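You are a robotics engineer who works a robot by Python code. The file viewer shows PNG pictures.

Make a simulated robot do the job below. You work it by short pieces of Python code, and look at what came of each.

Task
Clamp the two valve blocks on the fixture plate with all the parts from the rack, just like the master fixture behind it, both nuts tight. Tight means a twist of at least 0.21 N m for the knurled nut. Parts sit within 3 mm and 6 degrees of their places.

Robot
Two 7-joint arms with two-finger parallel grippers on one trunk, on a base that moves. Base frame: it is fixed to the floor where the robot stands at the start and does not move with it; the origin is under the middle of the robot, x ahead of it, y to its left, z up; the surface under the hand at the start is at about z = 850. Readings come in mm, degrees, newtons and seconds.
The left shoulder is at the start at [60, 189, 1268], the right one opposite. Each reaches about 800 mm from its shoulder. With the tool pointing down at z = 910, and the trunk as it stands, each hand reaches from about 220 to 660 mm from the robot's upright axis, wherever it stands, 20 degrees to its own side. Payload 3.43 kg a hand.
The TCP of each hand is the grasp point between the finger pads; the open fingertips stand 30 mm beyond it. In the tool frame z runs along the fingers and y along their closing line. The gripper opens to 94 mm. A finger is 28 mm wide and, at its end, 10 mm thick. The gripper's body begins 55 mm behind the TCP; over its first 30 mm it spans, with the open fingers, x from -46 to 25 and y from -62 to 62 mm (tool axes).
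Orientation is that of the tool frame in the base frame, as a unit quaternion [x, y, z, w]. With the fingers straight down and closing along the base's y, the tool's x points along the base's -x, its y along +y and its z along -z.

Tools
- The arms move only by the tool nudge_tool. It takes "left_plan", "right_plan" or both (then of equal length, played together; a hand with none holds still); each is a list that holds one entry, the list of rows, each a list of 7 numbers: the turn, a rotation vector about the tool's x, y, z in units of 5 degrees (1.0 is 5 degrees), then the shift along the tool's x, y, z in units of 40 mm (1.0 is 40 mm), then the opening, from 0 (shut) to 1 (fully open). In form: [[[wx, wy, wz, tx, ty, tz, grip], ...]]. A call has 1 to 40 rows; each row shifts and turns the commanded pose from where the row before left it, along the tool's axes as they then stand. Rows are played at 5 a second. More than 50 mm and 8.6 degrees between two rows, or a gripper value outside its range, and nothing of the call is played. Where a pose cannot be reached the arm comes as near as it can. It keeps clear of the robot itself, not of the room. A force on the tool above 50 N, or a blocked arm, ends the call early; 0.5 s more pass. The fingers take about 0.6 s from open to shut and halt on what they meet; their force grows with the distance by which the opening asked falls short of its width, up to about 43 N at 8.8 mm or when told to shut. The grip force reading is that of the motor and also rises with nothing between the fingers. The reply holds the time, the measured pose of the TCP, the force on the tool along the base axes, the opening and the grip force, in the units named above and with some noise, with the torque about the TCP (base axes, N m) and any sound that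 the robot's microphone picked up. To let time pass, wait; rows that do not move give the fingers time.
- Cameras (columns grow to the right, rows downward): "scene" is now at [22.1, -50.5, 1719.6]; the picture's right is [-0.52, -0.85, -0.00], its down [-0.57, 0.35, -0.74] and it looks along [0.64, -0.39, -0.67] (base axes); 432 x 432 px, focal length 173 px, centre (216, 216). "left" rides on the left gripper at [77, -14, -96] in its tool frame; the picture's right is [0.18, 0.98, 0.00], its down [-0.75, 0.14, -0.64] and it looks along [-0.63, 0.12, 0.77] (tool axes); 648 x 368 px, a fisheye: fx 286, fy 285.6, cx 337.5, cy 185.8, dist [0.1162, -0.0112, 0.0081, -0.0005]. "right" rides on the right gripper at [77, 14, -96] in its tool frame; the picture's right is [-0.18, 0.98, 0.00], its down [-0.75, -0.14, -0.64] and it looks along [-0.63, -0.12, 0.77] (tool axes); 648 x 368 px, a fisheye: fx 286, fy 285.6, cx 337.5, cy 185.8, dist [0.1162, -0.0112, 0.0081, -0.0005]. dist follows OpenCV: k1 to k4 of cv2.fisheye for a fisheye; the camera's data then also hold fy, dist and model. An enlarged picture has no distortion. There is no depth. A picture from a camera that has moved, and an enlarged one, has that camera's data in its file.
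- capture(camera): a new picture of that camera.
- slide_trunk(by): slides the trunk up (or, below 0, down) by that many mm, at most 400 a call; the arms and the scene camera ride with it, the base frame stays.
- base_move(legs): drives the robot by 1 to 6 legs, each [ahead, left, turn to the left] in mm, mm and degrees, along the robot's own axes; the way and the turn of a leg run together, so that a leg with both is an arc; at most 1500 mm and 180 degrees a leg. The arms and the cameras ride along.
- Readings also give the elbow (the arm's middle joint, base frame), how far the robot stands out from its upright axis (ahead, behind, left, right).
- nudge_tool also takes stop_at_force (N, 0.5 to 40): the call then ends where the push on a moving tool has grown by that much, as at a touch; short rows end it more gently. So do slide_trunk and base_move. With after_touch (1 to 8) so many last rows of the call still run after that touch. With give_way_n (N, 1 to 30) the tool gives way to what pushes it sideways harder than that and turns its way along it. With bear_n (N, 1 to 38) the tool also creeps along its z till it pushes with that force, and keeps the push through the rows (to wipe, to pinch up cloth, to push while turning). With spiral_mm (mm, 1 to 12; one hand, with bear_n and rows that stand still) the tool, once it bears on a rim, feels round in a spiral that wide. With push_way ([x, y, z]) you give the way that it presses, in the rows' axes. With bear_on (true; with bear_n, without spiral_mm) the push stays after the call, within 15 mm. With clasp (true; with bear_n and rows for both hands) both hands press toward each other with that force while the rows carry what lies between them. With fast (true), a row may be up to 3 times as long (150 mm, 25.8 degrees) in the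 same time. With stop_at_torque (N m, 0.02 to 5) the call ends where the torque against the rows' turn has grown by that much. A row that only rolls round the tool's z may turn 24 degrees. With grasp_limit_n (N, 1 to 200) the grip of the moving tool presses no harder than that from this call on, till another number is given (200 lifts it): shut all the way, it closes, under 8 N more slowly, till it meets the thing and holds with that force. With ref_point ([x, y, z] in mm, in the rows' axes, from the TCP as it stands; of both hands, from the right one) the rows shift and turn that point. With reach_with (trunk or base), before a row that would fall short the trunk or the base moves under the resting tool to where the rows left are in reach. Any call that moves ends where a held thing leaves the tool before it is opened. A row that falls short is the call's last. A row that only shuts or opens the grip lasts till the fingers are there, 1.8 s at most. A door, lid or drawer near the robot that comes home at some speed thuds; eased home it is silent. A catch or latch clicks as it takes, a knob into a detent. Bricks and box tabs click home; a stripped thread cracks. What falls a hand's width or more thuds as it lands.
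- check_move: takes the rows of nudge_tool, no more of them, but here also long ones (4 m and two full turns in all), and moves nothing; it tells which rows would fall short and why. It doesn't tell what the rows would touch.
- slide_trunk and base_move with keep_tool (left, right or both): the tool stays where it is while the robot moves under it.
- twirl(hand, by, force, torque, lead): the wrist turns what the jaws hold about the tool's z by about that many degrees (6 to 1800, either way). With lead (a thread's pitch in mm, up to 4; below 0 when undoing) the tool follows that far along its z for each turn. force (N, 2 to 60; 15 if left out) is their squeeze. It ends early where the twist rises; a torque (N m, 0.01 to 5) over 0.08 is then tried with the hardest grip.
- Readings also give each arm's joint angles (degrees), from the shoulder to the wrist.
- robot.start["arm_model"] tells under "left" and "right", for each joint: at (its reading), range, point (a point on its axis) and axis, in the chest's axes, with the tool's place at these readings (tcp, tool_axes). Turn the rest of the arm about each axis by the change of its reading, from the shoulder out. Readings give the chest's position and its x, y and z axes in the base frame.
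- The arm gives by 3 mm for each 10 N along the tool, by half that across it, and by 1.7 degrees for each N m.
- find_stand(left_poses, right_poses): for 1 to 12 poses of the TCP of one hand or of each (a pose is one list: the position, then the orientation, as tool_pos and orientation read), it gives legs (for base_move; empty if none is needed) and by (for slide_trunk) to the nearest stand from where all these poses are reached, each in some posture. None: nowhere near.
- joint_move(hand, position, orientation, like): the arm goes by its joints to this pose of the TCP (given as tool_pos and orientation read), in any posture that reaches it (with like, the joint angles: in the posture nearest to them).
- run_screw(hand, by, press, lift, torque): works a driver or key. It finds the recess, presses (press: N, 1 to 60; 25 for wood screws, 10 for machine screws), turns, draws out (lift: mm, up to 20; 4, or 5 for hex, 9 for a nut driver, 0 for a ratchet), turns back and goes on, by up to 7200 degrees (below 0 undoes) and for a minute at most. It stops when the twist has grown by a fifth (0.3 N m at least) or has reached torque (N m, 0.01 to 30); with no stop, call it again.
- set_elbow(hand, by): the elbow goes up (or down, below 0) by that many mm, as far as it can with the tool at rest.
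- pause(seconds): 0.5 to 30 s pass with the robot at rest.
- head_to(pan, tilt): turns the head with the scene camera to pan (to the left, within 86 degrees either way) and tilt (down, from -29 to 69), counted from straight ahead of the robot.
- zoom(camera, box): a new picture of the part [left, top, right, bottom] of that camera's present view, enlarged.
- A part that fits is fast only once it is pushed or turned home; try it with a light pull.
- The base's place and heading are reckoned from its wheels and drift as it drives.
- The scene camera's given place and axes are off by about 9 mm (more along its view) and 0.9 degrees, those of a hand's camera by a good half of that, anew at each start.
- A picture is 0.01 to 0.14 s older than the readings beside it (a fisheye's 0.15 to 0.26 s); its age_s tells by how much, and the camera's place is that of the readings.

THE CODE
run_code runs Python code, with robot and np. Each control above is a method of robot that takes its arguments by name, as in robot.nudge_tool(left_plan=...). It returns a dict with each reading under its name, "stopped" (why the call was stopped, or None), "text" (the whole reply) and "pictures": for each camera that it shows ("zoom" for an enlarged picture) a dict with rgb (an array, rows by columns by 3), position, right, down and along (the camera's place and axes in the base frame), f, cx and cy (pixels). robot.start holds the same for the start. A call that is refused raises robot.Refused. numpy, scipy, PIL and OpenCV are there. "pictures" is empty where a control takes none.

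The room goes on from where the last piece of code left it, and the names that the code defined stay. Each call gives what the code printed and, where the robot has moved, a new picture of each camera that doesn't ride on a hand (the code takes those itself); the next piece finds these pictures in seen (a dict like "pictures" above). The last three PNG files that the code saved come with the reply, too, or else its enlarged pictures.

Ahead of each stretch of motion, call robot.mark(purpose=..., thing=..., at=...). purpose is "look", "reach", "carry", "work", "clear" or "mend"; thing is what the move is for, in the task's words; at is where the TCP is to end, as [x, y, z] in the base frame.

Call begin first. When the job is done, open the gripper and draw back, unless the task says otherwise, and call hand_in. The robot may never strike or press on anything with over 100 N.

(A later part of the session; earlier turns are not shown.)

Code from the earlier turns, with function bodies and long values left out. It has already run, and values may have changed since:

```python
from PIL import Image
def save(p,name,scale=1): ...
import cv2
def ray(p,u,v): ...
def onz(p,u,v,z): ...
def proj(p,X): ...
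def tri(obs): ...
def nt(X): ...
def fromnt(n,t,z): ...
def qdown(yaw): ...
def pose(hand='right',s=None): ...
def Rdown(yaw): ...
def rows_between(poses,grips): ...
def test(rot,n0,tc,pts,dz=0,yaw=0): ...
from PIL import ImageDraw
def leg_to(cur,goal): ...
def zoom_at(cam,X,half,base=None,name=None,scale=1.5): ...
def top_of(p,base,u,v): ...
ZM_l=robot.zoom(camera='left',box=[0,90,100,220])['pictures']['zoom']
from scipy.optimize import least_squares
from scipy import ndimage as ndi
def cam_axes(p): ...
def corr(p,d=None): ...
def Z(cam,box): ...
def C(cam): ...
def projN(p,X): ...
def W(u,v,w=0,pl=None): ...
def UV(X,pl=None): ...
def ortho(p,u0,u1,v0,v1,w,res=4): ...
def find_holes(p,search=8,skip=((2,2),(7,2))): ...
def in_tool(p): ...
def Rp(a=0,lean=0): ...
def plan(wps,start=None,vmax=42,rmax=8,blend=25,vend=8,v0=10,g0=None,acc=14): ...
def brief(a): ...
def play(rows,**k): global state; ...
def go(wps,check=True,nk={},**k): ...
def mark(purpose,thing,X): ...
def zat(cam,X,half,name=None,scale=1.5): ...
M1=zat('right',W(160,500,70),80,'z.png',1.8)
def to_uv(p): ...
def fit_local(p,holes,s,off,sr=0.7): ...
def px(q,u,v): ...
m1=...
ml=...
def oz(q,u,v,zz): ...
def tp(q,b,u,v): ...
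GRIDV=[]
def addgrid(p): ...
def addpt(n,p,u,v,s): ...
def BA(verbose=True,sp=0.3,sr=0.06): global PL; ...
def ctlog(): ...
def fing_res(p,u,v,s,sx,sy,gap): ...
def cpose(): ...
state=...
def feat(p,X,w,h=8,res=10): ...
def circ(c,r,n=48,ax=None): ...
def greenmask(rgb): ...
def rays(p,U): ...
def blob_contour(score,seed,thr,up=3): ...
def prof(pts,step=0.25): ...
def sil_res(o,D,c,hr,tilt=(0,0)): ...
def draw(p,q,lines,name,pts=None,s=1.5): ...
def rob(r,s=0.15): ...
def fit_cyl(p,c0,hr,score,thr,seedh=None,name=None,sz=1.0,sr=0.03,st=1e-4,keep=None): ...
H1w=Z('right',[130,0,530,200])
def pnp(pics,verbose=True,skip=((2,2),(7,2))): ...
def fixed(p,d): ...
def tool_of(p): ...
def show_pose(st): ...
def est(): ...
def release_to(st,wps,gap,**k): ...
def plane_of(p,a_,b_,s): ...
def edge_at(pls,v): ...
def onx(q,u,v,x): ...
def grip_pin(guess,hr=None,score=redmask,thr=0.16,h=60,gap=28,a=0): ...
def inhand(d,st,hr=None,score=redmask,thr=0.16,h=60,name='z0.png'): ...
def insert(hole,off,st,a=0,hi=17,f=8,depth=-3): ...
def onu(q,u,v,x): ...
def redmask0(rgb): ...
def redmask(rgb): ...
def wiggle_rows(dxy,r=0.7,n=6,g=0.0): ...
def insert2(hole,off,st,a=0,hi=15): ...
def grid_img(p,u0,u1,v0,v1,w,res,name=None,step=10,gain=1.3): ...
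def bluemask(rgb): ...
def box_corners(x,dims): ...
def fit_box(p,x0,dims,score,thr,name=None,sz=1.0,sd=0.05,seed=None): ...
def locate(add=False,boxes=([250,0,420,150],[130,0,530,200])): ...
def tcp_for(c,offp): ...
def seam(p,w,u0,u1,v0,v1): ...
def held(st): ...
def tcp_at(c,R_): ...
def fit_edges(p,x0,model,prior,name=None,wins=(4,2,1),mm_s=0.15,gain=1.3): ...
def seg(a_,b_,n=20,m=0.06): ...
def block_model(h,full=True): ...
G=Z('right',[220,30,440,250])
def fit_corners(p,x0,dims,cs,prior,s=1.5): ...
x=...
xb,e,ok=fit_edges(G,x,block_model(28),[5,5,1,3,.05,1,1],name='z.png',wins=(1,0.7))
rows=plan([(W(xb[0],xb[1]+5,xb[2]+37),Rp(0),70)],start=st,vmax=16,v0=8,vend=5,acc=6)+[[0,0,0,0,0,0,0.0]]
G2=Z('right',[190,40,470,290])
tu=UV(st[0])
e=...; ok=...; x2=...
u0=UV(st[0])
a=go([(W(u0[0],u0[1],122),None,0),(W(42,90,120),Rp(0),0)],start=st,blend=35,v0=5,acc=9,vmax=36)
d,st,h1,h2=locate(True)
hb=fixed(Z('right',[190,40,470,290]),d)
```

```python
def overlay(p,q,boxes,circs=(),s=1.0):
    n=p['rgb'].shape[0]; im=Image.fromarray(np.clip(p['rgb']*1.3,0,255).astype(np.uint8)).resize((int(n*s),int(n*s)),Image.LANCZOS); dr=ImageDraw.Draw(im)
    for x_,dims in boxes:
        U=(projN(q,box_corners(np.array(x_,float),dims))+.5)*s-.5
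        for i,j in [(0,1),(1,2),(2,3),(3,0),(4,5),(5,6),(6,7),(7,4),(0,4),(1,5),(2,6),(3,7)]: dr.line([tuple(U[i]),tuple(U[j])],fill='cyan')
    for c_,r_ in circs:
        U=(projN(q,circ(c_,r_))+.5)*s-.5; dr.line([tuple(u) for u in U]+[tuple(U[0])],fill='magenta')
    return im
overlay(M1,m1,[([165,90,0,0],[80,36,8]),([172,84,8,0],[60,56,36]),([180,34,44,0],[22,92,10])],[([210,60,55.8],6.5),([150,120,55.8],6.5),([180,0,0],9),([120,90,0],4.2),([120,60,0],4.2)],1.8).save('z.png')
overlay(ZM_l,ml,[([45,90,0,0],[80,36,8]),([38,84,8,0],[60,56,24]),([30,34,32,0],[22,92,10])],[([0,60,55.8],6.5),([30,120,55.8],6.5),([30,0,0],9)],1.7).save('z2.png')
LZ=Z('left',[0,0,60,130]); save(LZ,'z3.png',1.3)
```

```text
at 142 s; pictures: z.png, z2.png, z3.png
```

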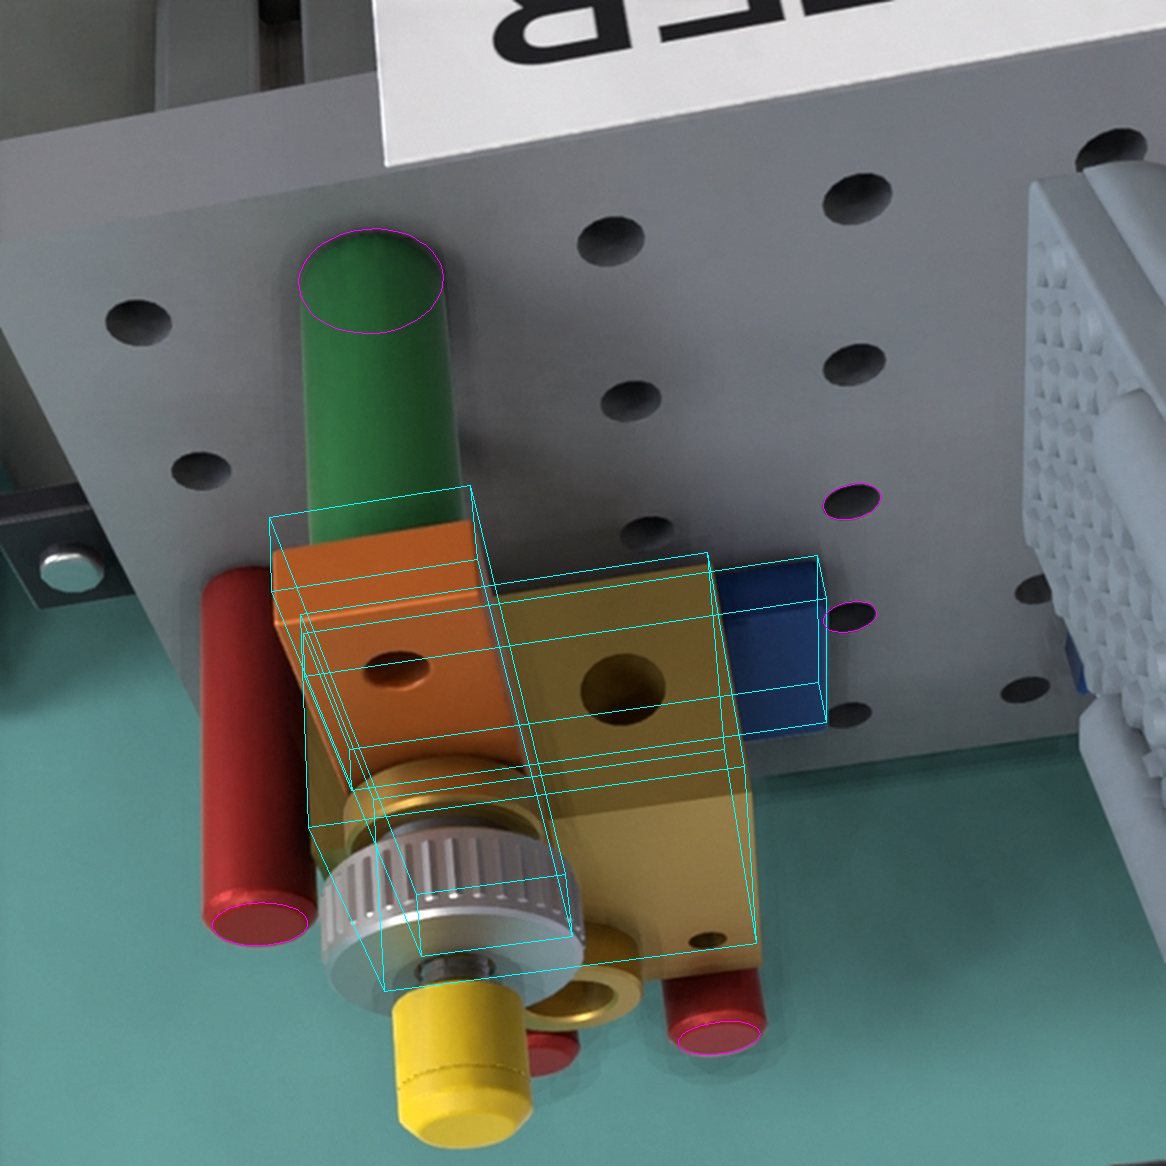

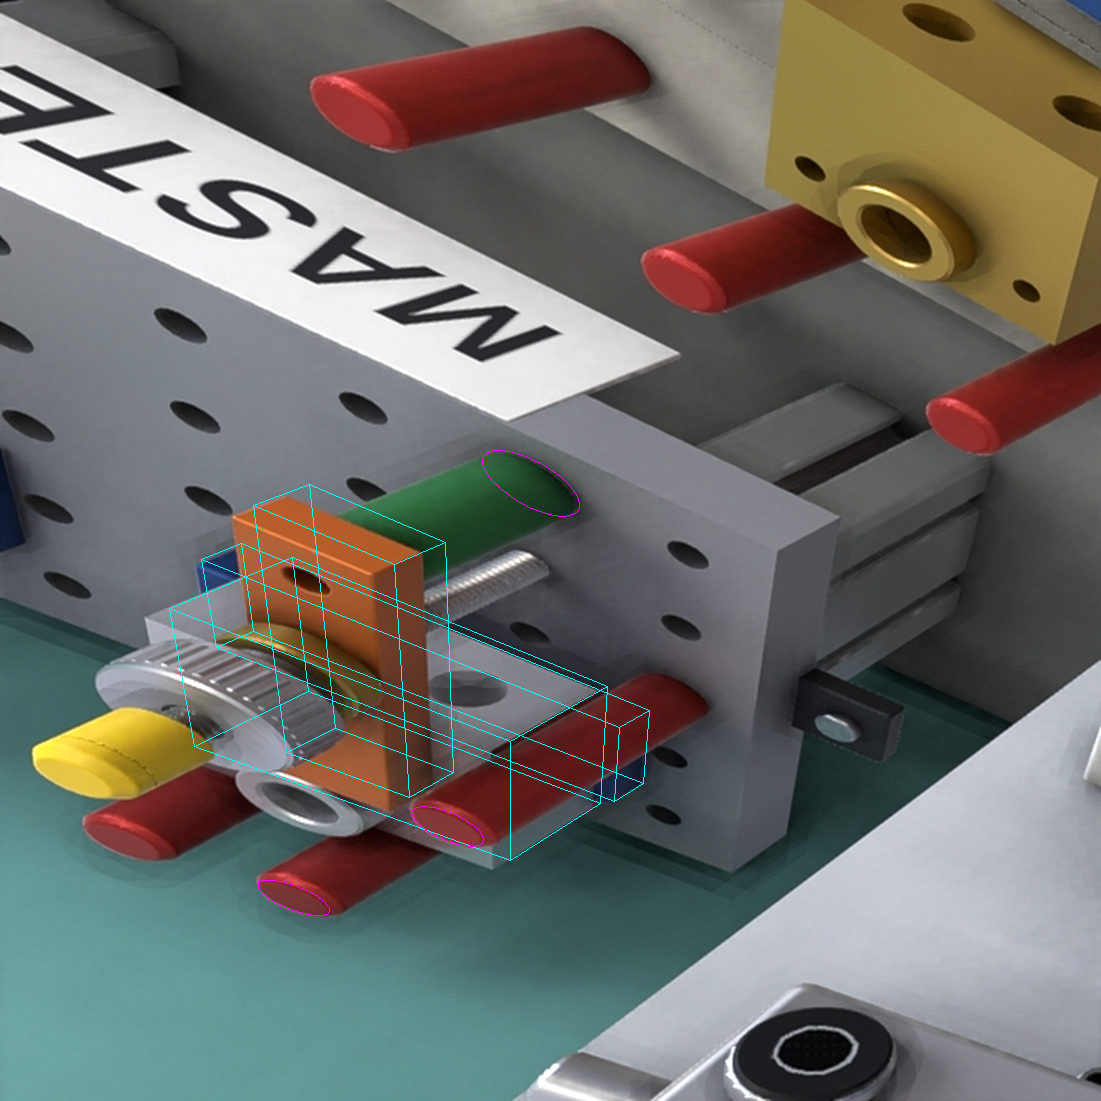

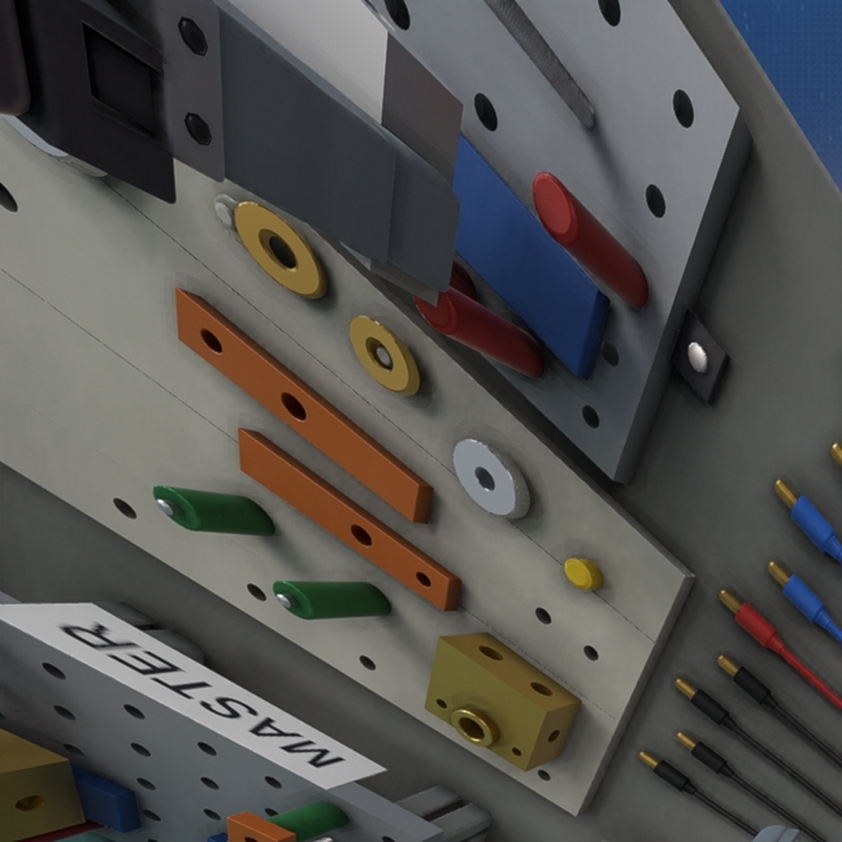

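```python
tu=UV(st[0])
x2,e,ok=fit_edges(hb,[tu[0],tu[1]-5.6,tu[2]-38.2,0,0,0,0],block_model(24,True),[3,3,2,1,.05,.5,1],name='z0.png',wins=(1,.7)); print(x2,e,ok,x2[:3]-tu)
ot=st[1].inv().apply(W(*x2[:3])-st[0])
a=go([(tcp_at((41.5,80.5,64),Rp()),Rp(0),0),(tcp_at((41.5,80.5,40),Rp()),None,0),(tcp_at((41,81,16),Rp()),None,0)],start=st,vmax=10,v0=6,vend=4,acc=5,blend=3,nk=dict(stop_at_force=6))
d,st,h1,h2=locate(); c=held(st); print(c,show_pose(st)[1])
hb=fixed(Z('right',[190,40,470,290]),d); save(hb,'z.png',1.5)
```

```text
[43.23 86.22 77.5   0.3  -0.   -0.2   2.4 ] 0.069 0.89 [  0.    -5.74 -40.44]
t 144.4 uvw [39.59 84.07 59.21] rot [-0.17 -0.19 -0.15] F [ 0.43  0.71 -2.5 ] Tq [0.02 0.01 0.02] gap 59.4 gf 42.6 stop None ["right joints allow a turn about the tool's z of: [320.0, -340.0]"]
pnp n [2, 13] d [ 0.03 -0.07 -0.   -1.4  -0.49 -1.13] rms 0.51
[39.48 78.34 19.55] [-0.21 -0.17 -0.16]
at 144 s; pictures: scene, z0.png, z.png
```

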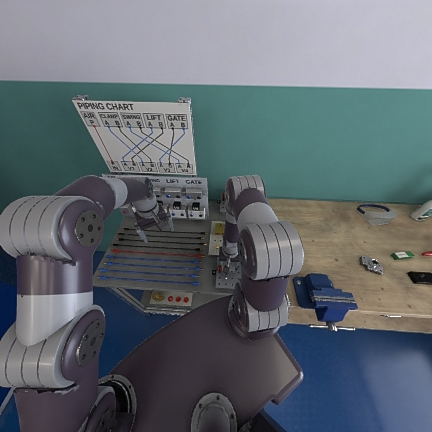

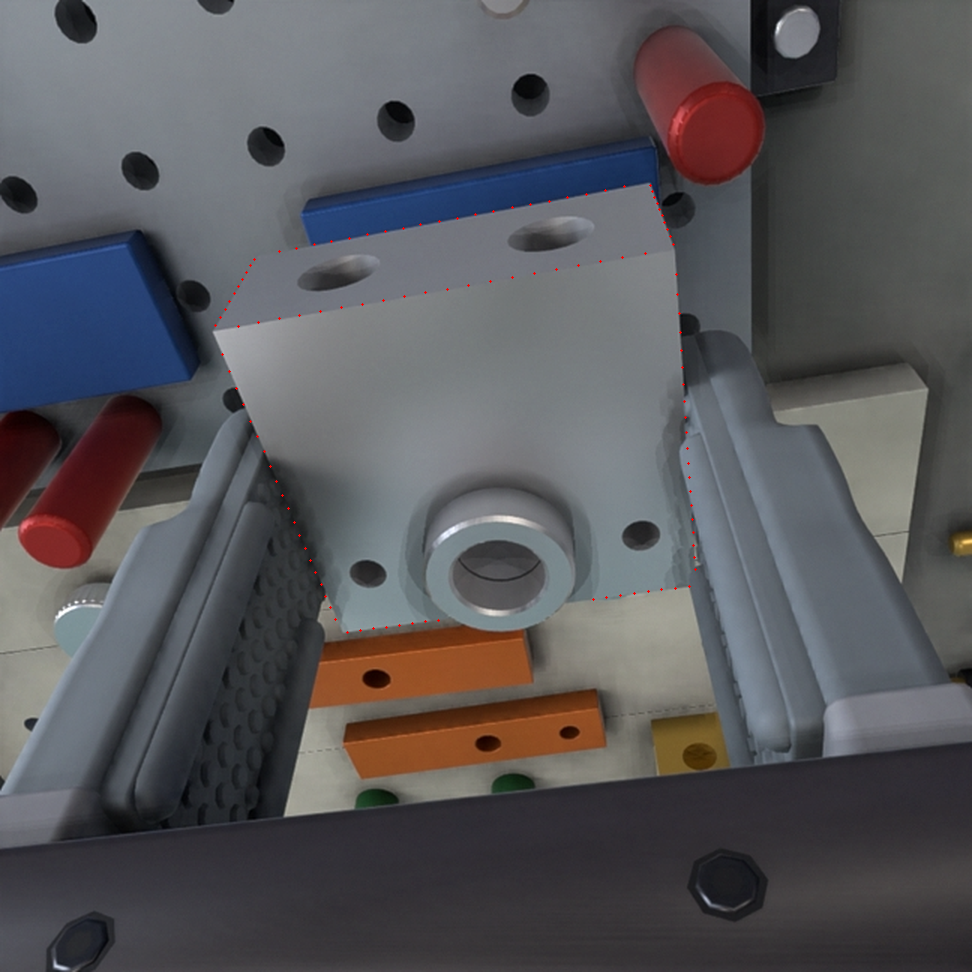

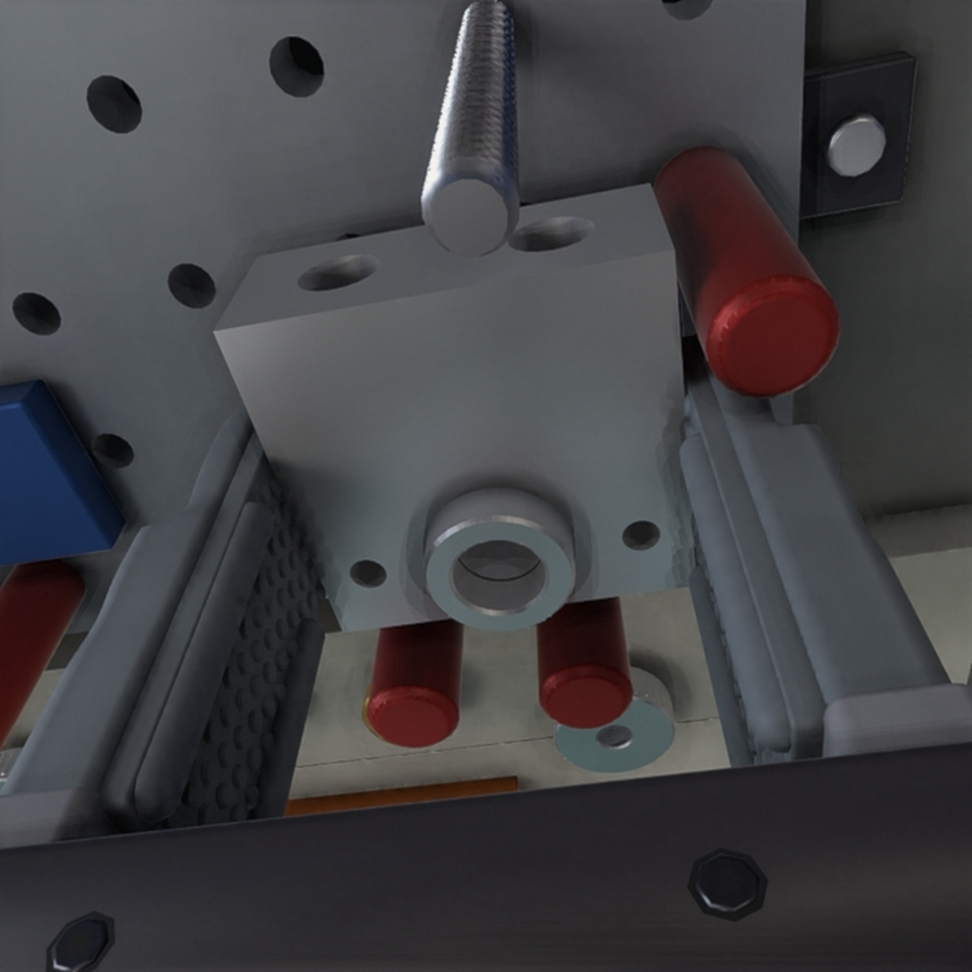

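```python
R0_=Rp(-x2[3]+(-0.17)*0)  # keep the block square
a=go([(tcp_at((39,82.5,12.5),Rp()),Rp(0),0),(tcp_at((37.6,84.4,12),Rp()),None,0)],start=st,vmax=3,v0=3,vend=1,acc=1,blend=1,nk=dict(stop_at_force=4))
d,st,h1,h2=locate(); c=held(st); print(c,show_pose(st)[1])
hb=fixed(Z('right',[190,40,470,290]),d)
print(fit_edges(hb,[c[0],c[1],c[2],0,0,0,0],block_model(26.3,True),[3,3,1,1,.05,.1,.3],name='z.png',wins=(1,.7)))
```

```text
t 145.9 uvw [38.77 88.32 50.91] rot [ 0.19 -0.17 -0.26] F [-1.13  0.43 -0.3 ] Tq [ 0.03  0.04 -0.03] gap 59.4 gf 42.5 stop stopped in row 5 (right hand): the force on the tool changed by as much as was asked; the commanded pose now lies on the row's line, as far along as the tool got ["right joints allow a turn about the tool's z of: [160.0, -340.0]", "stopped in row 5 (right hand): the force on the tool changed by as much as was asked; the commanded pose now lies on the row's line, as far along as the tool got"]
pnp n [1, 12] d [ 0.03 -0.02  0.09  0.18 -1.81 -0.11] rms 0.52
[38.55 82.48  9.96] [ 0.16 -0.21 -0.21]
(array([38.44, 82.47, 10.05,  0.39,  0.  ,  0.  , -0.16]), 0.049, 0.87)
at 146 s; pictures: scene, z.png
```

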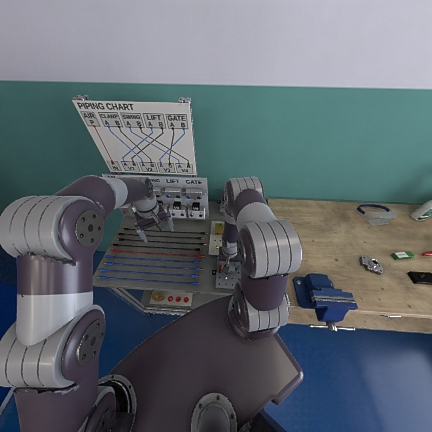

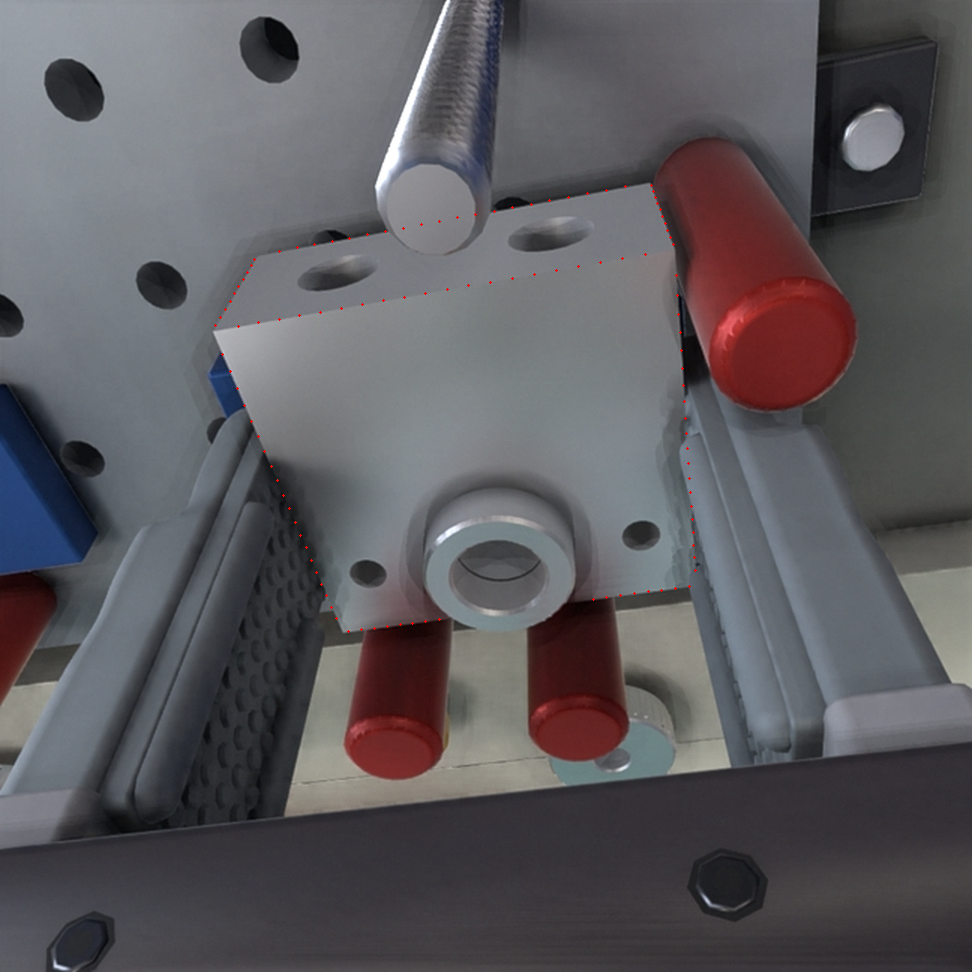

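```python
tu=UV(st[0])
a=go([(W(tu[0]-0.8,tu[1]+2.3,tu[2]),Rp(-0.2),0)],start=st,vmax=1,v0=1,vend=1,acc=1,nk=dict(stop_at_force=6))
d,st,h1,h2=locate(); c=held(st); print(c,show_pose(st)[1])
hb=fixed(Z('right',[190,40,470,290]),d)
print(fit_edges(hb,[c[0],c[1],c[2],0,0,0,0],block_model(26.3,True),[3,3,1,1,.05,.1,.3],name='z.png',wins=(1,.7)))
```

```text
t 146.8 uvw [37.85 89.95 51.11] rot [ 0.3  -0.12  0.36] F [ 0.21 -0.64  0.3 ] Tq [-0.04 -0.01  0.01] gap 59.4 gf 43.2 stop None ["right joints allow a turn about the tool's z of: [320.0, -340.0]"]
pnp n [12] d [-0.08 -0.05 -0.01 -0.64 -2.49  0.49] rms 0.47
[38.66 83.56  9.87] [ 0.2  -0.04  0.36]
(array([38.54, 83.6 ,  9.88, -0.15,  0.01, -0.04, -0.07]), 0.052, 0.88)
at 147 s; pictures: scene, z.png
```

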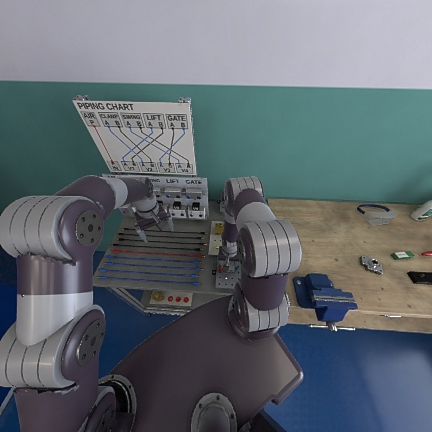

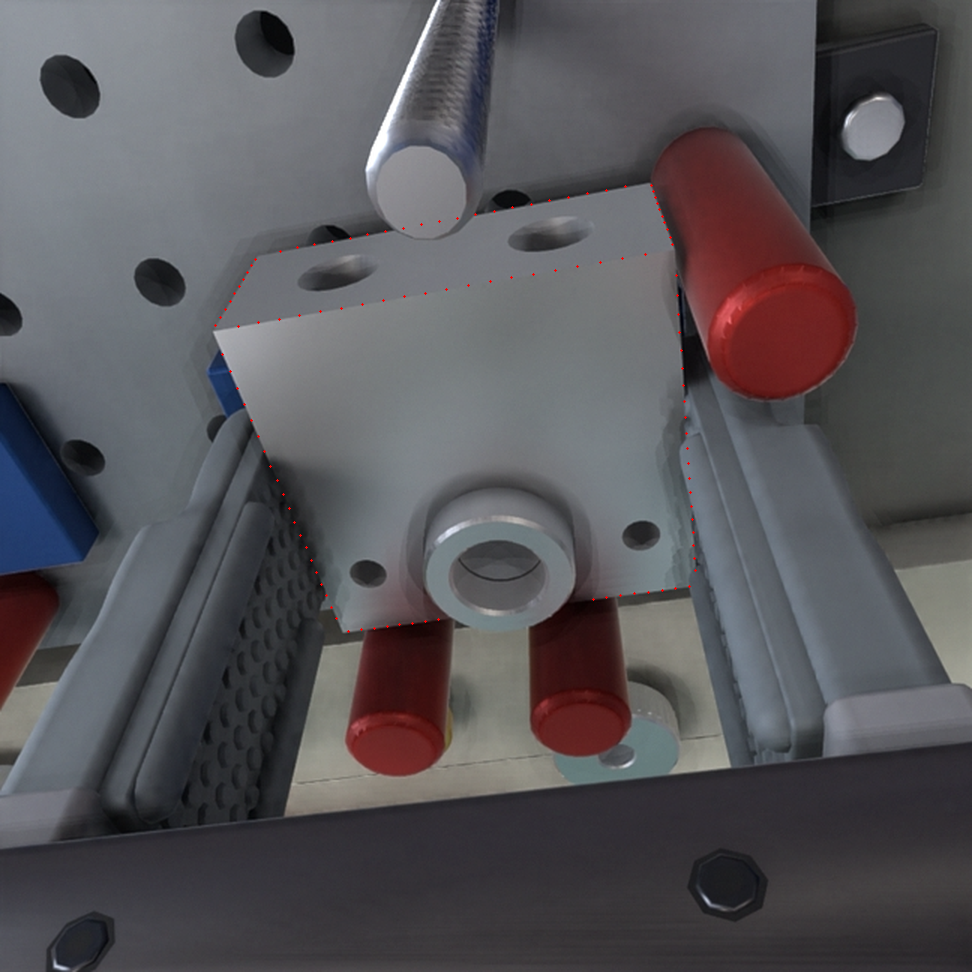

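```python
tu=UV(st[0])
mark('reach','brass valve block',W(-10.5,308,44))
a=release_to(st,[(W(tu[0],tu[1]+1,114),None,72),(W(-9,300,112),None,74),(W(-10.5,308,84),Rp(0),74)],70,blend=22)
def yellowmask(rgb):
    f=rgb.astype(float); return (0.5*(f[...,0]+f[...,1])-f[...,2])/(f.sum(2)/3+15)
G=Z('right',[220,30,440,250]); print(show_pose(cpose()))
x,e,ok=fit_box(G,[-10.5,304,-1,0],[60,56,38],yellowmask,0.3,sz=1,sd=0.3,name='z0.png'); print(x,e,ok)
xb,e,ok=fit_edges(G,np.r_[x[:4],0,0,0],block_model(38),[5,5,1,3,.05,.3,1],name='z.png',wins=(1.2,0.7)); print(xb,e,ok)
```

```text
t 149.9 uvw [-11.63 310.03  84.01] rot [-0.26  0.63  0.46] F [ 0.42 -0.14  0.3 ] Tq [-0.02 -0.01 -0.01] gap 73.3 gf 0.1 stop None ["right joints allow a turn about the tool's z of: [160.0, -180.0]"]
(array([-11.67, 312.34,  83.73]), array([-0.23,  0.38,  0.33]))
[ -9.27 305.11  -2.    -0.06   0.01  -0.21  -0.14] 0.041 0.95
[ -9.33 304.86  -1.69  -0.12  -0.     0.13  -0.33] 0.034 0.99
at 150 s; pictures: scene, z0.png, z.png
```

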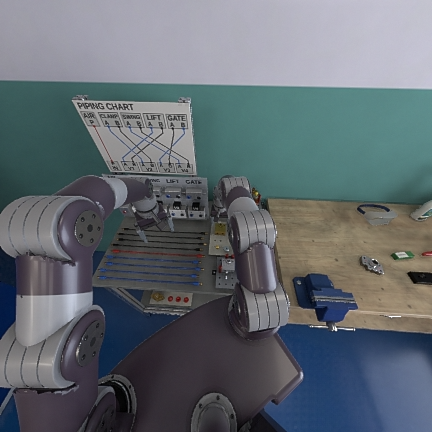

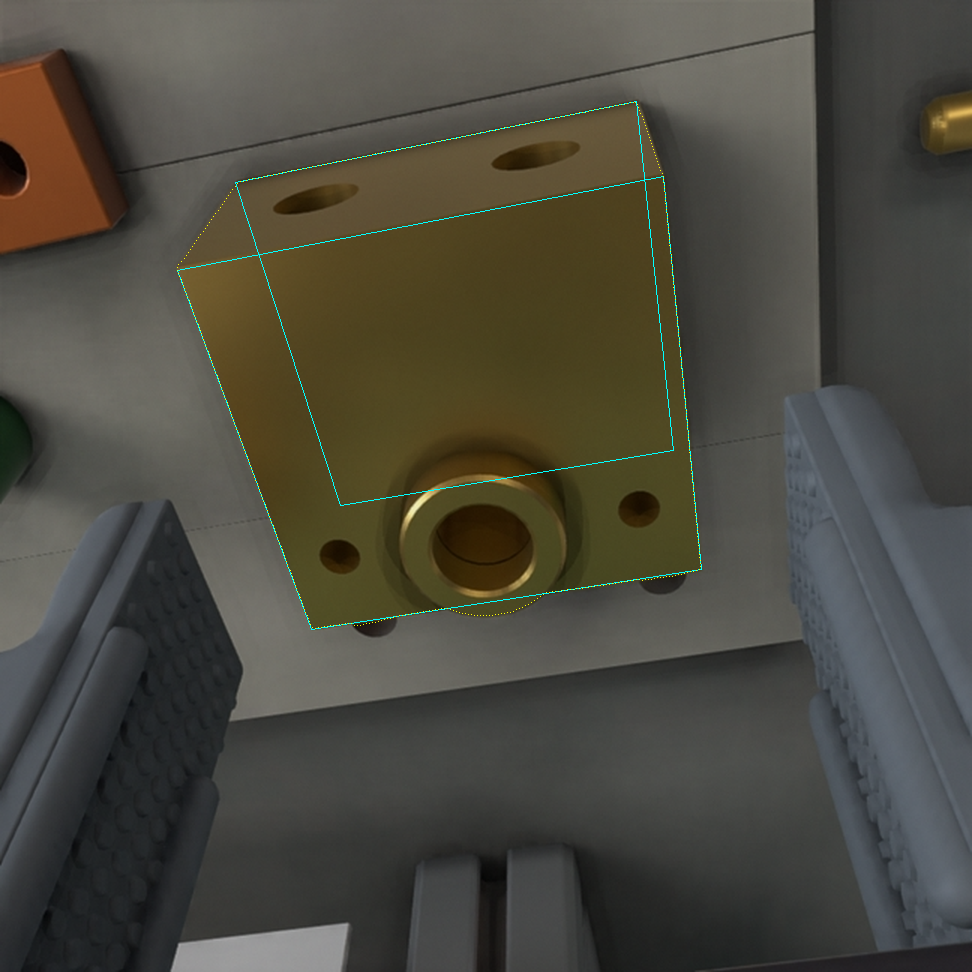

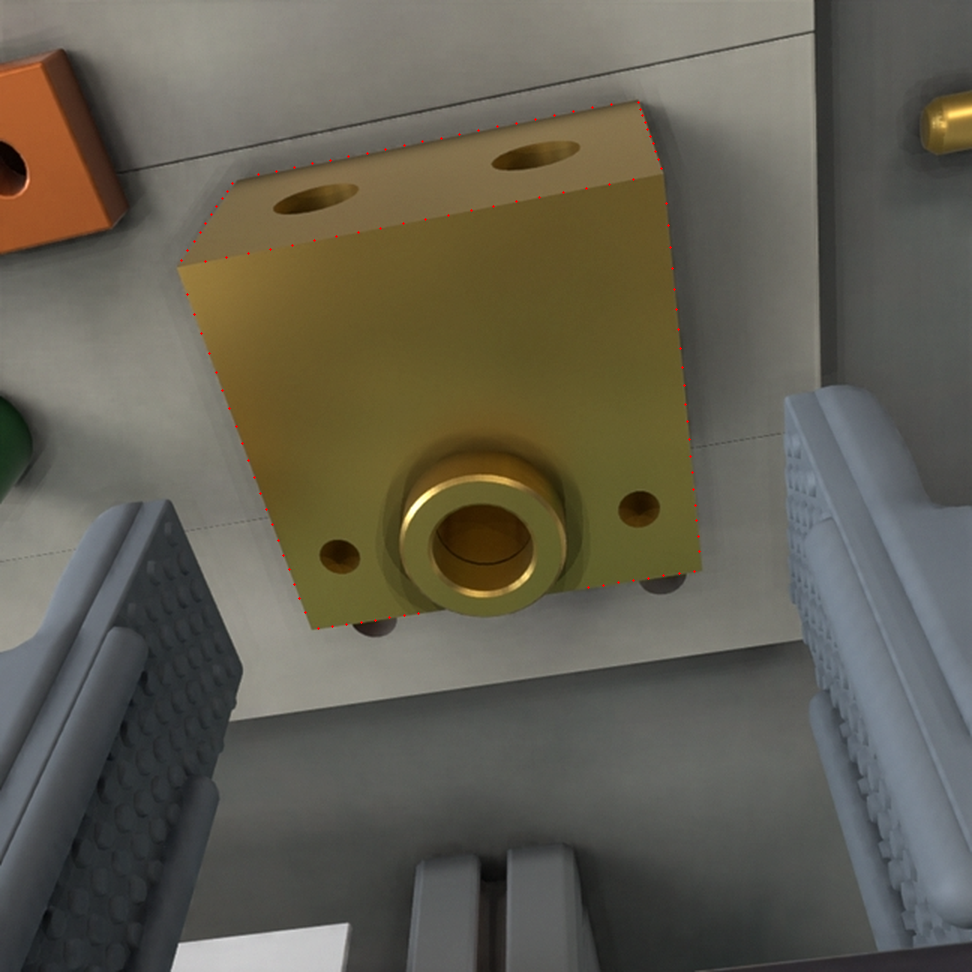

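```python
st=tool_of(G)
rows=plan([(W(xb[0],xb[1]+6,xb[2]+44),Rp(0),70)],start=st,vmax=16,v0=8,vend=5,acc=6)+[[0,0,0,0,0,0,0.0]]
a=play(rows)
assert 57<a['right_finger_gap']<61
st=est(); u0=UV(st[0])
mark('carry','brass valve block',W(172,90,54))
a=go([(W(u0[0],u0[1],130),None,0),(W(168.5,87,130),Rp(0),0),(W(168.5,87,112),Rp(0),0)],start=st,blend=30,v0=5,acc=8,vmax=34)
d,st,h1,h2=locate(True); print(show_pose(st)); tu=UV(st[0])
hb=fixed(Z('right',[190,40,470,290]),d)
x2,e,ok=fit_box(hb,[tu[0],tu[1]-6,tu[2]-44,0],[60,56,38],yellowmask,0.3,sz=2,sd=0.05); print(x2,e,ok)
x2,e,ok=fit_edges(hb,np.r_[x2[:4],0,0,0],block_model(38,True),[3,3,2,1,.05,.1,.3],name='z.png',wins=(1.5,.7)); print(x2,e,ok,x2[:3]-tu)
```

```text
t 151.8 uvw [ -9.3  309.38  42.41] rot [ 0.18 -0.42 -0.26] F [-2.06 -1.76  2.  ] Tq [-0.26 -0.02 -0.01] gap 59.7 gf 43.2 stop None ["right joints allow a turn about the tool's z of: [160.0, -180.0]"]
t 155.5 uvw [168.3   87.12 114.41] rot [-0.04  0.11 -0.26] F [ 0.07 -0.35 -9.5 ] Tq [0.05 0.02 0.02] gap 59.7 gf 42.8 stop None ["right joints allow a turn about the tool's z of: [190.0, -150.0]"]
pnp n [4, 16] d [-0.01  0.11 -0.03 -0.71 -2.07  0.77] rms 0.62
(array([167.89,  86.66, 111.75]), array([-0.16,  0.3 , -0.2 ]))
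[168.03  80.16  67.38  -0.03   0.02  -0.01  -0.01] 0.423 0.49
[167.84  79.5   67.77  -0.1    0.01  -0.07   0.63] 0.149 0.79 [ -0.05  -7.16 -43.98]
at 155 s; pictures: scene, z.png
```

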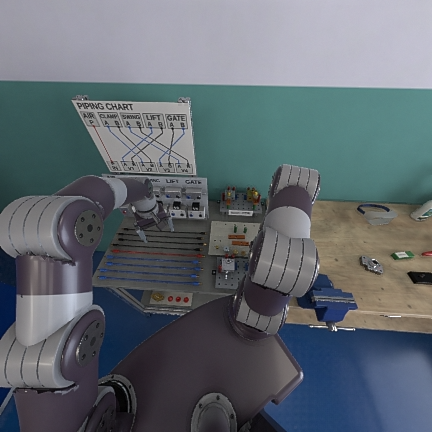

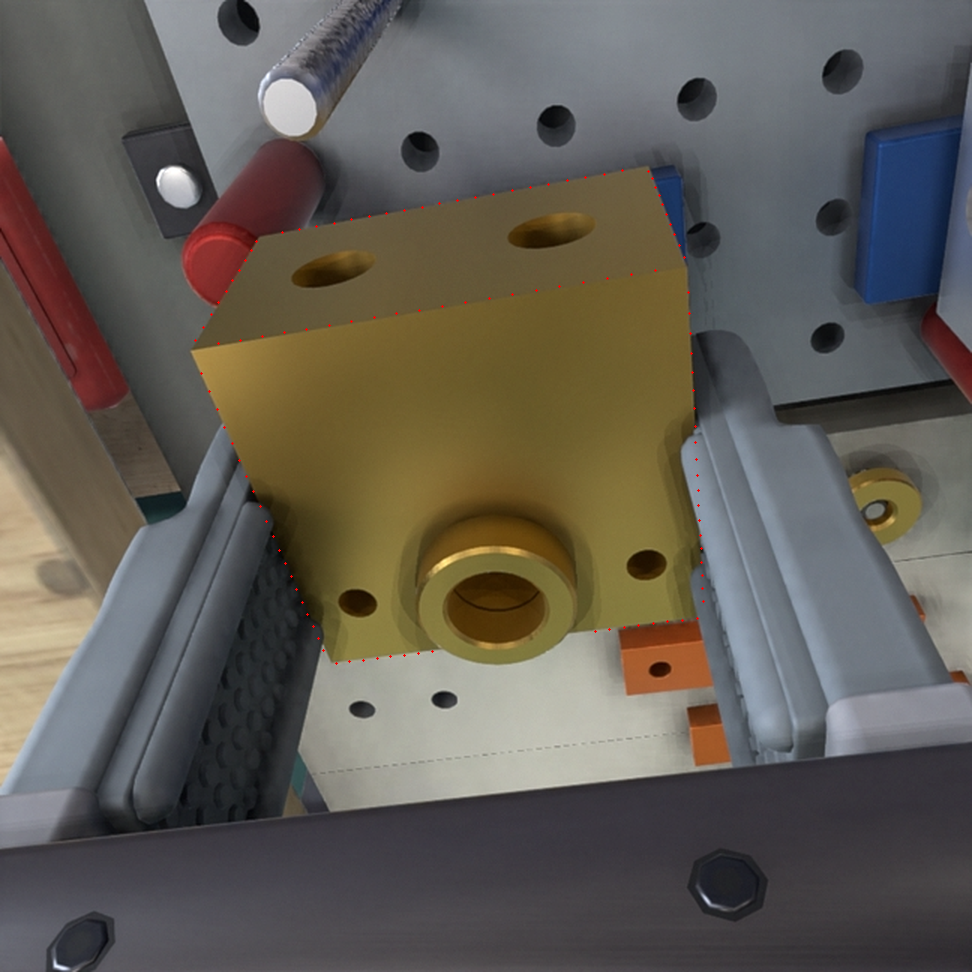

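```python
ot=st[1].inv().apply(W(*x2[:3])-st[0])
a=go([(tcp_at((168.5,80.5,60),Rp()),Rp(0),0),(tcp_at((169,81,16),Rp()),None,0)],start=st,vmax=10,v0=5,vend=4,acc=5,blend=3,nk=dict(stop_at_force=6))
d,st,h1,h2=locate(); c=held(st); print(c,show_pose(st)[1])
assert abs(c[0]-169)<2.9 and abs(c[1]-81)<2.9
a=go([(tcp_at((171.4,83.4,13),Rp()),Rp(0),0),(tcp_at((171.8,83.8,6),Rp()),None,0)],start=st,vmax=2.5,v0=2,vend=2,acc=1,blend=1,nk=dict(stop_at_force=9))
d,st,h1,h2=locate(); c=held(st); print(c,show_pose(st)[1])
hb=fixed(Z('right',[190,40,470,290]),d)
print(fit_edges(hb,[c[0],c[1],c[2],0,0,0,0],block_model(38,True),[3,3,1,1,.05,.1,.3],name='z.png',wins=(1,.7)))
```

```text
t 158.1 uvw [168.53  89.59  60.21] rot [-0.09  0.21  0.25] F [-0.64 -0.49 -9.3 ] Tq [ 0.1  -0.03  0.01] gap 59.7 gf 42.7 stop None ["right joints allow a turn about the tool's z of: [350.0, -320.0]"]
pnp n [2, 12] d [-0.02  0.07 -0.08 -0.84 -1.36  0.86] rms 0.56
[168.78  81.95  16.05] [-0.11  0.14  0.33]
t 159.7 uvw [171.72  90.92  55.41] rot [ 0.18 -0.42 -0.15] F [ 0.99 -0.   -7.9 ] Tq [0.05 0.04 0.03] gap 59.7 gf 42.8 stop stopped in row 5 (right hand): the force on the tool changed by as much as was asked; the commanded pose now lies on the row's line, as far along as the tool got ["right joints allow a turn about the tool's z of: [350.0, -320.0]", "stopped in row 5 (right hand): the force on the tool changed by as much as was asked; the commanded pose now lies on the row's line, as far along as the tool got"]
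pnp n [1, 11] d [ 0.02  0.09 -0.03 -0.09 -1.    0.81] rms 0.47
[171.94  83.81   9.83] [ 0.29 -0.36 -0.21]
(array([171.71,  83.44,  10.32,   0.12,   0.01,  -0.04,   0.04]), 0.033, 0.88)
at 160 s; pictures: scene, z.png
```

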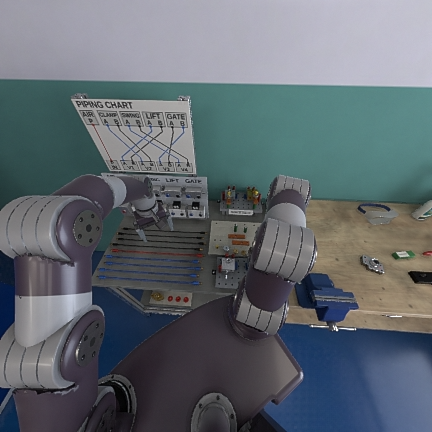

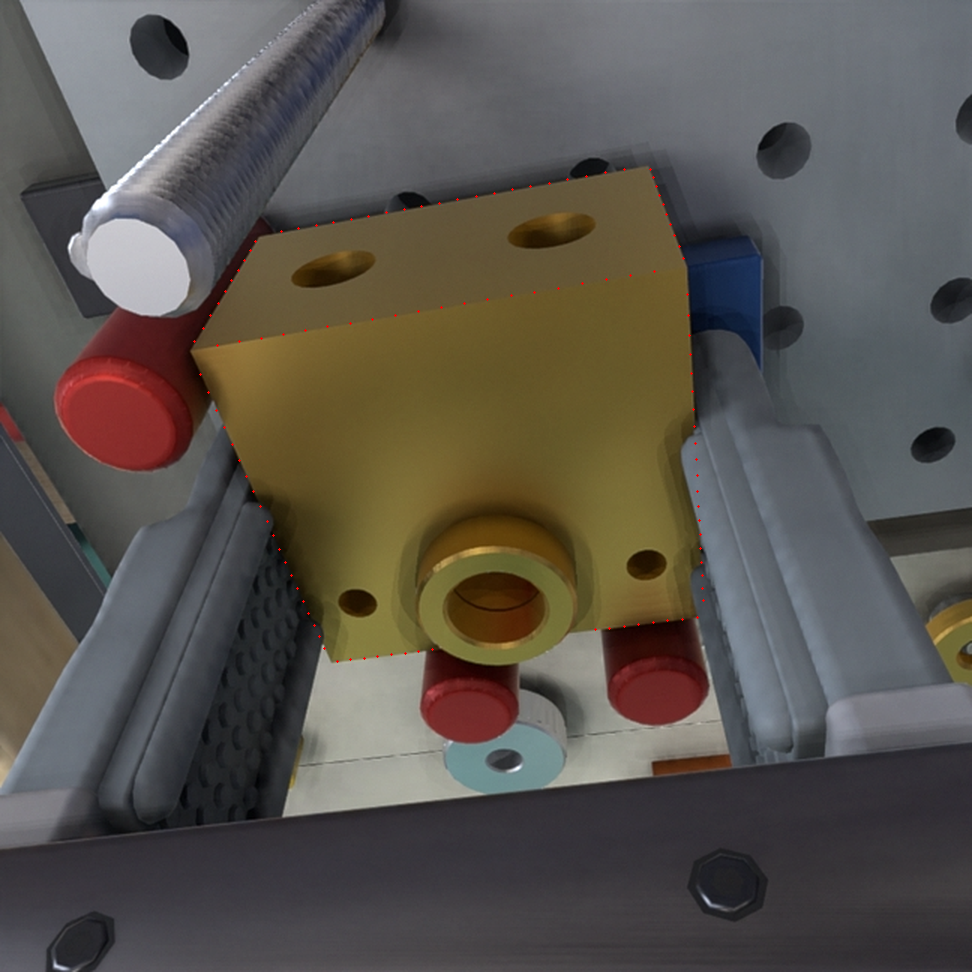

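```python
print(state['trunk travel left (down, up)'],state['chest position'])
for dz in [50,80,110]:
    P=[pose()]+[(W(u,v,w-dz),Rp(0)) for u,v,w in [(77,306,100),(77,306,50),(180,0,160),(180,0,52),(180,30,130),(133,306,100),(133,306,40),(30,0,150),(30,0,42),(30,30,130),(30,30,70),(245,183,30),(-20,183,30)]]
    print(dz,robot.check_move(right_plan=[rows_between(P,[0.3]*(len(P)-1))])['text'][:200])
q=to_uv(corr(hb)); print('stud2 top',top_of(q,np.array([180,30,0.]),139/1.5,266/1.5))
Pw=GRIDV[-2][0]; Pw=fixed(Pw,pnp([Pw])); q=to_uv(corr(Pw)); print('stud1 top',top_of(q,np.array([30,30,0.]),501/1.5,337/1.5))
Pw=fixed(H1w,pnp([H1w])); q=to_uv(corr(Pw)); print('stud2 top',top_of(q,np.array([180,30,0.]),312/1.5,100/1.5))
Pw=GRIDV[5][0]; Pw=fixed(Pw,pnp([Pw])); q=to_uv(corr(Pw)); print('stud1 top',UV(Pw['position']),top_of(q,np.array([30,30,0.]),603/1.5,20/1.5))
Pw=GRIDV[8][0]; Pw=fixed(Pw,pnp([Pw])); q=to_uv(corr(Pw)); print('stud1 top',UV(Pw['position']),top_of(q,np.array([30,30,0.]),311/1.5,606/1.5))
```

```text
[-831.0, 159.0] [401.0, -1017.8, 1259.2]
50 right hand would fall short: row 8 (row 8: the arm would meet the robot's body; short by 13.0 mm and 0.0 degrees; another posture of the arm reaches the last pose; with reach_with the robot looks for 
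80 every row is in reach
110 every row is in reach
stud2 top [180.02  29.97  94.75]
pnp n [18] d [ 0.02 -0.04 -0.05 -0.77 -1.87  0.3 ] rms 0.32
stud1 top [29.9  30.02 83.8 ]
pnp n [22] d [-0.01 -0.01 -0.04  1.42  2.16  1.07] rms 0.39
stud2 top [179.85  29.81  95.02]
pnp n [25] d [ 0.08 -0.13  0.02 -1.48  1.16  0.31] rms 0.33
stud1 top [ 45.92  44.62 177.92] [30.14 29.89 84.55]
pnp n [22] d [ 0.01  0.05 -0.07  0.57 -0.72 -1.36] rms 0.26
stud1 top [-15.1  -18.72 179.58] [29.65 30.34 82.1 ]
at 160 s; pictures: scene
```

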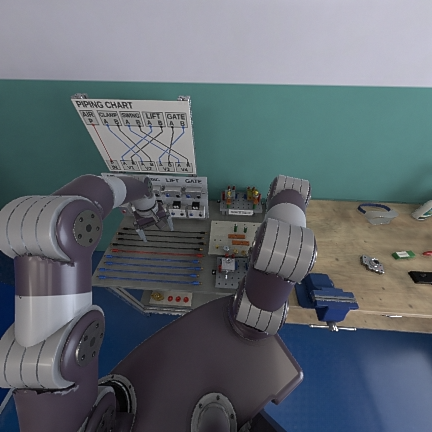

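```python
mark('clear','brass valve block',W(172,91,155))
a=play([[0,0,0,0,0,2/40,0.0],[0,0,0,0,0,0,70/94.2]])
a=robot.slide_trunk(by=100); state=a; brief(a); print(a['chest position'])
d,st,h1,h2=locate(); save(h2,'z2.png',1.5)
mark('reach','tall green post',W(77.3,306,52))
a=go([(W(80,290,112),Rp(0),38),(W(77.3,306,96),Rp(0),36)],start=est(),blend=15)
GT=prof([(0,9),(47,9),(48,8)]); GS=prof([(0,9),(35,9),(36,8)])
G=Z('right',[250,40,400,190]); print(fit_cyl(G,[77.3,306,-1],GT,greenmask,0.16,sz=3,sr=.5,name='z.png'),show_pose(cpose()))
```

```text
t 160.8 uvw [171.65  91.27  53.51] rot [ 0.24 -0.27 -0.26] F [-0.5  -0.35 -0.3 ] Tq [ 0.01 -0.02 -0.02] gap 69.8 gf 0.1 stop None ["right joints allow a turn about the tool's z of: [350.0, -320.0]"]
t 162.5 uvw [171.72  91.34 152.31] rot [ 0.39 -0.33 -0.15] F [0.5  0.49 0.4 ] Tq [-0.03  0.    0.  ] gap 69.8 gf 0.1 stop None []
[401.0, -1018.3, 1359.2]
pnp n [5, 16] d [-0.05 -0.04 -0.1  -0.03 -2.08 -0.57] rms 8.66
t 165.0 uvw [ 76.59 304.23  98.41] rot [ 0.06  0.15 -0.26] F [ 0.14  0.28 -0.9 ] Tq [ 0.01 -0.03  0.04] gap 35.7 gf 0.0 stop None ["right joints allow a turn about the tool's z of: [170.0, -170.0]"]
(array([ 78.23, 306.33,   0.68,  -0.41,   0.  ,   0.  ]), 0.111, 0.72) (array([ 76.53, 305.4 ,  97.99]), array([ 0.03,  0.16, -0.17]))
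at 165 s; pictures: scene, z2.png, z.png
```

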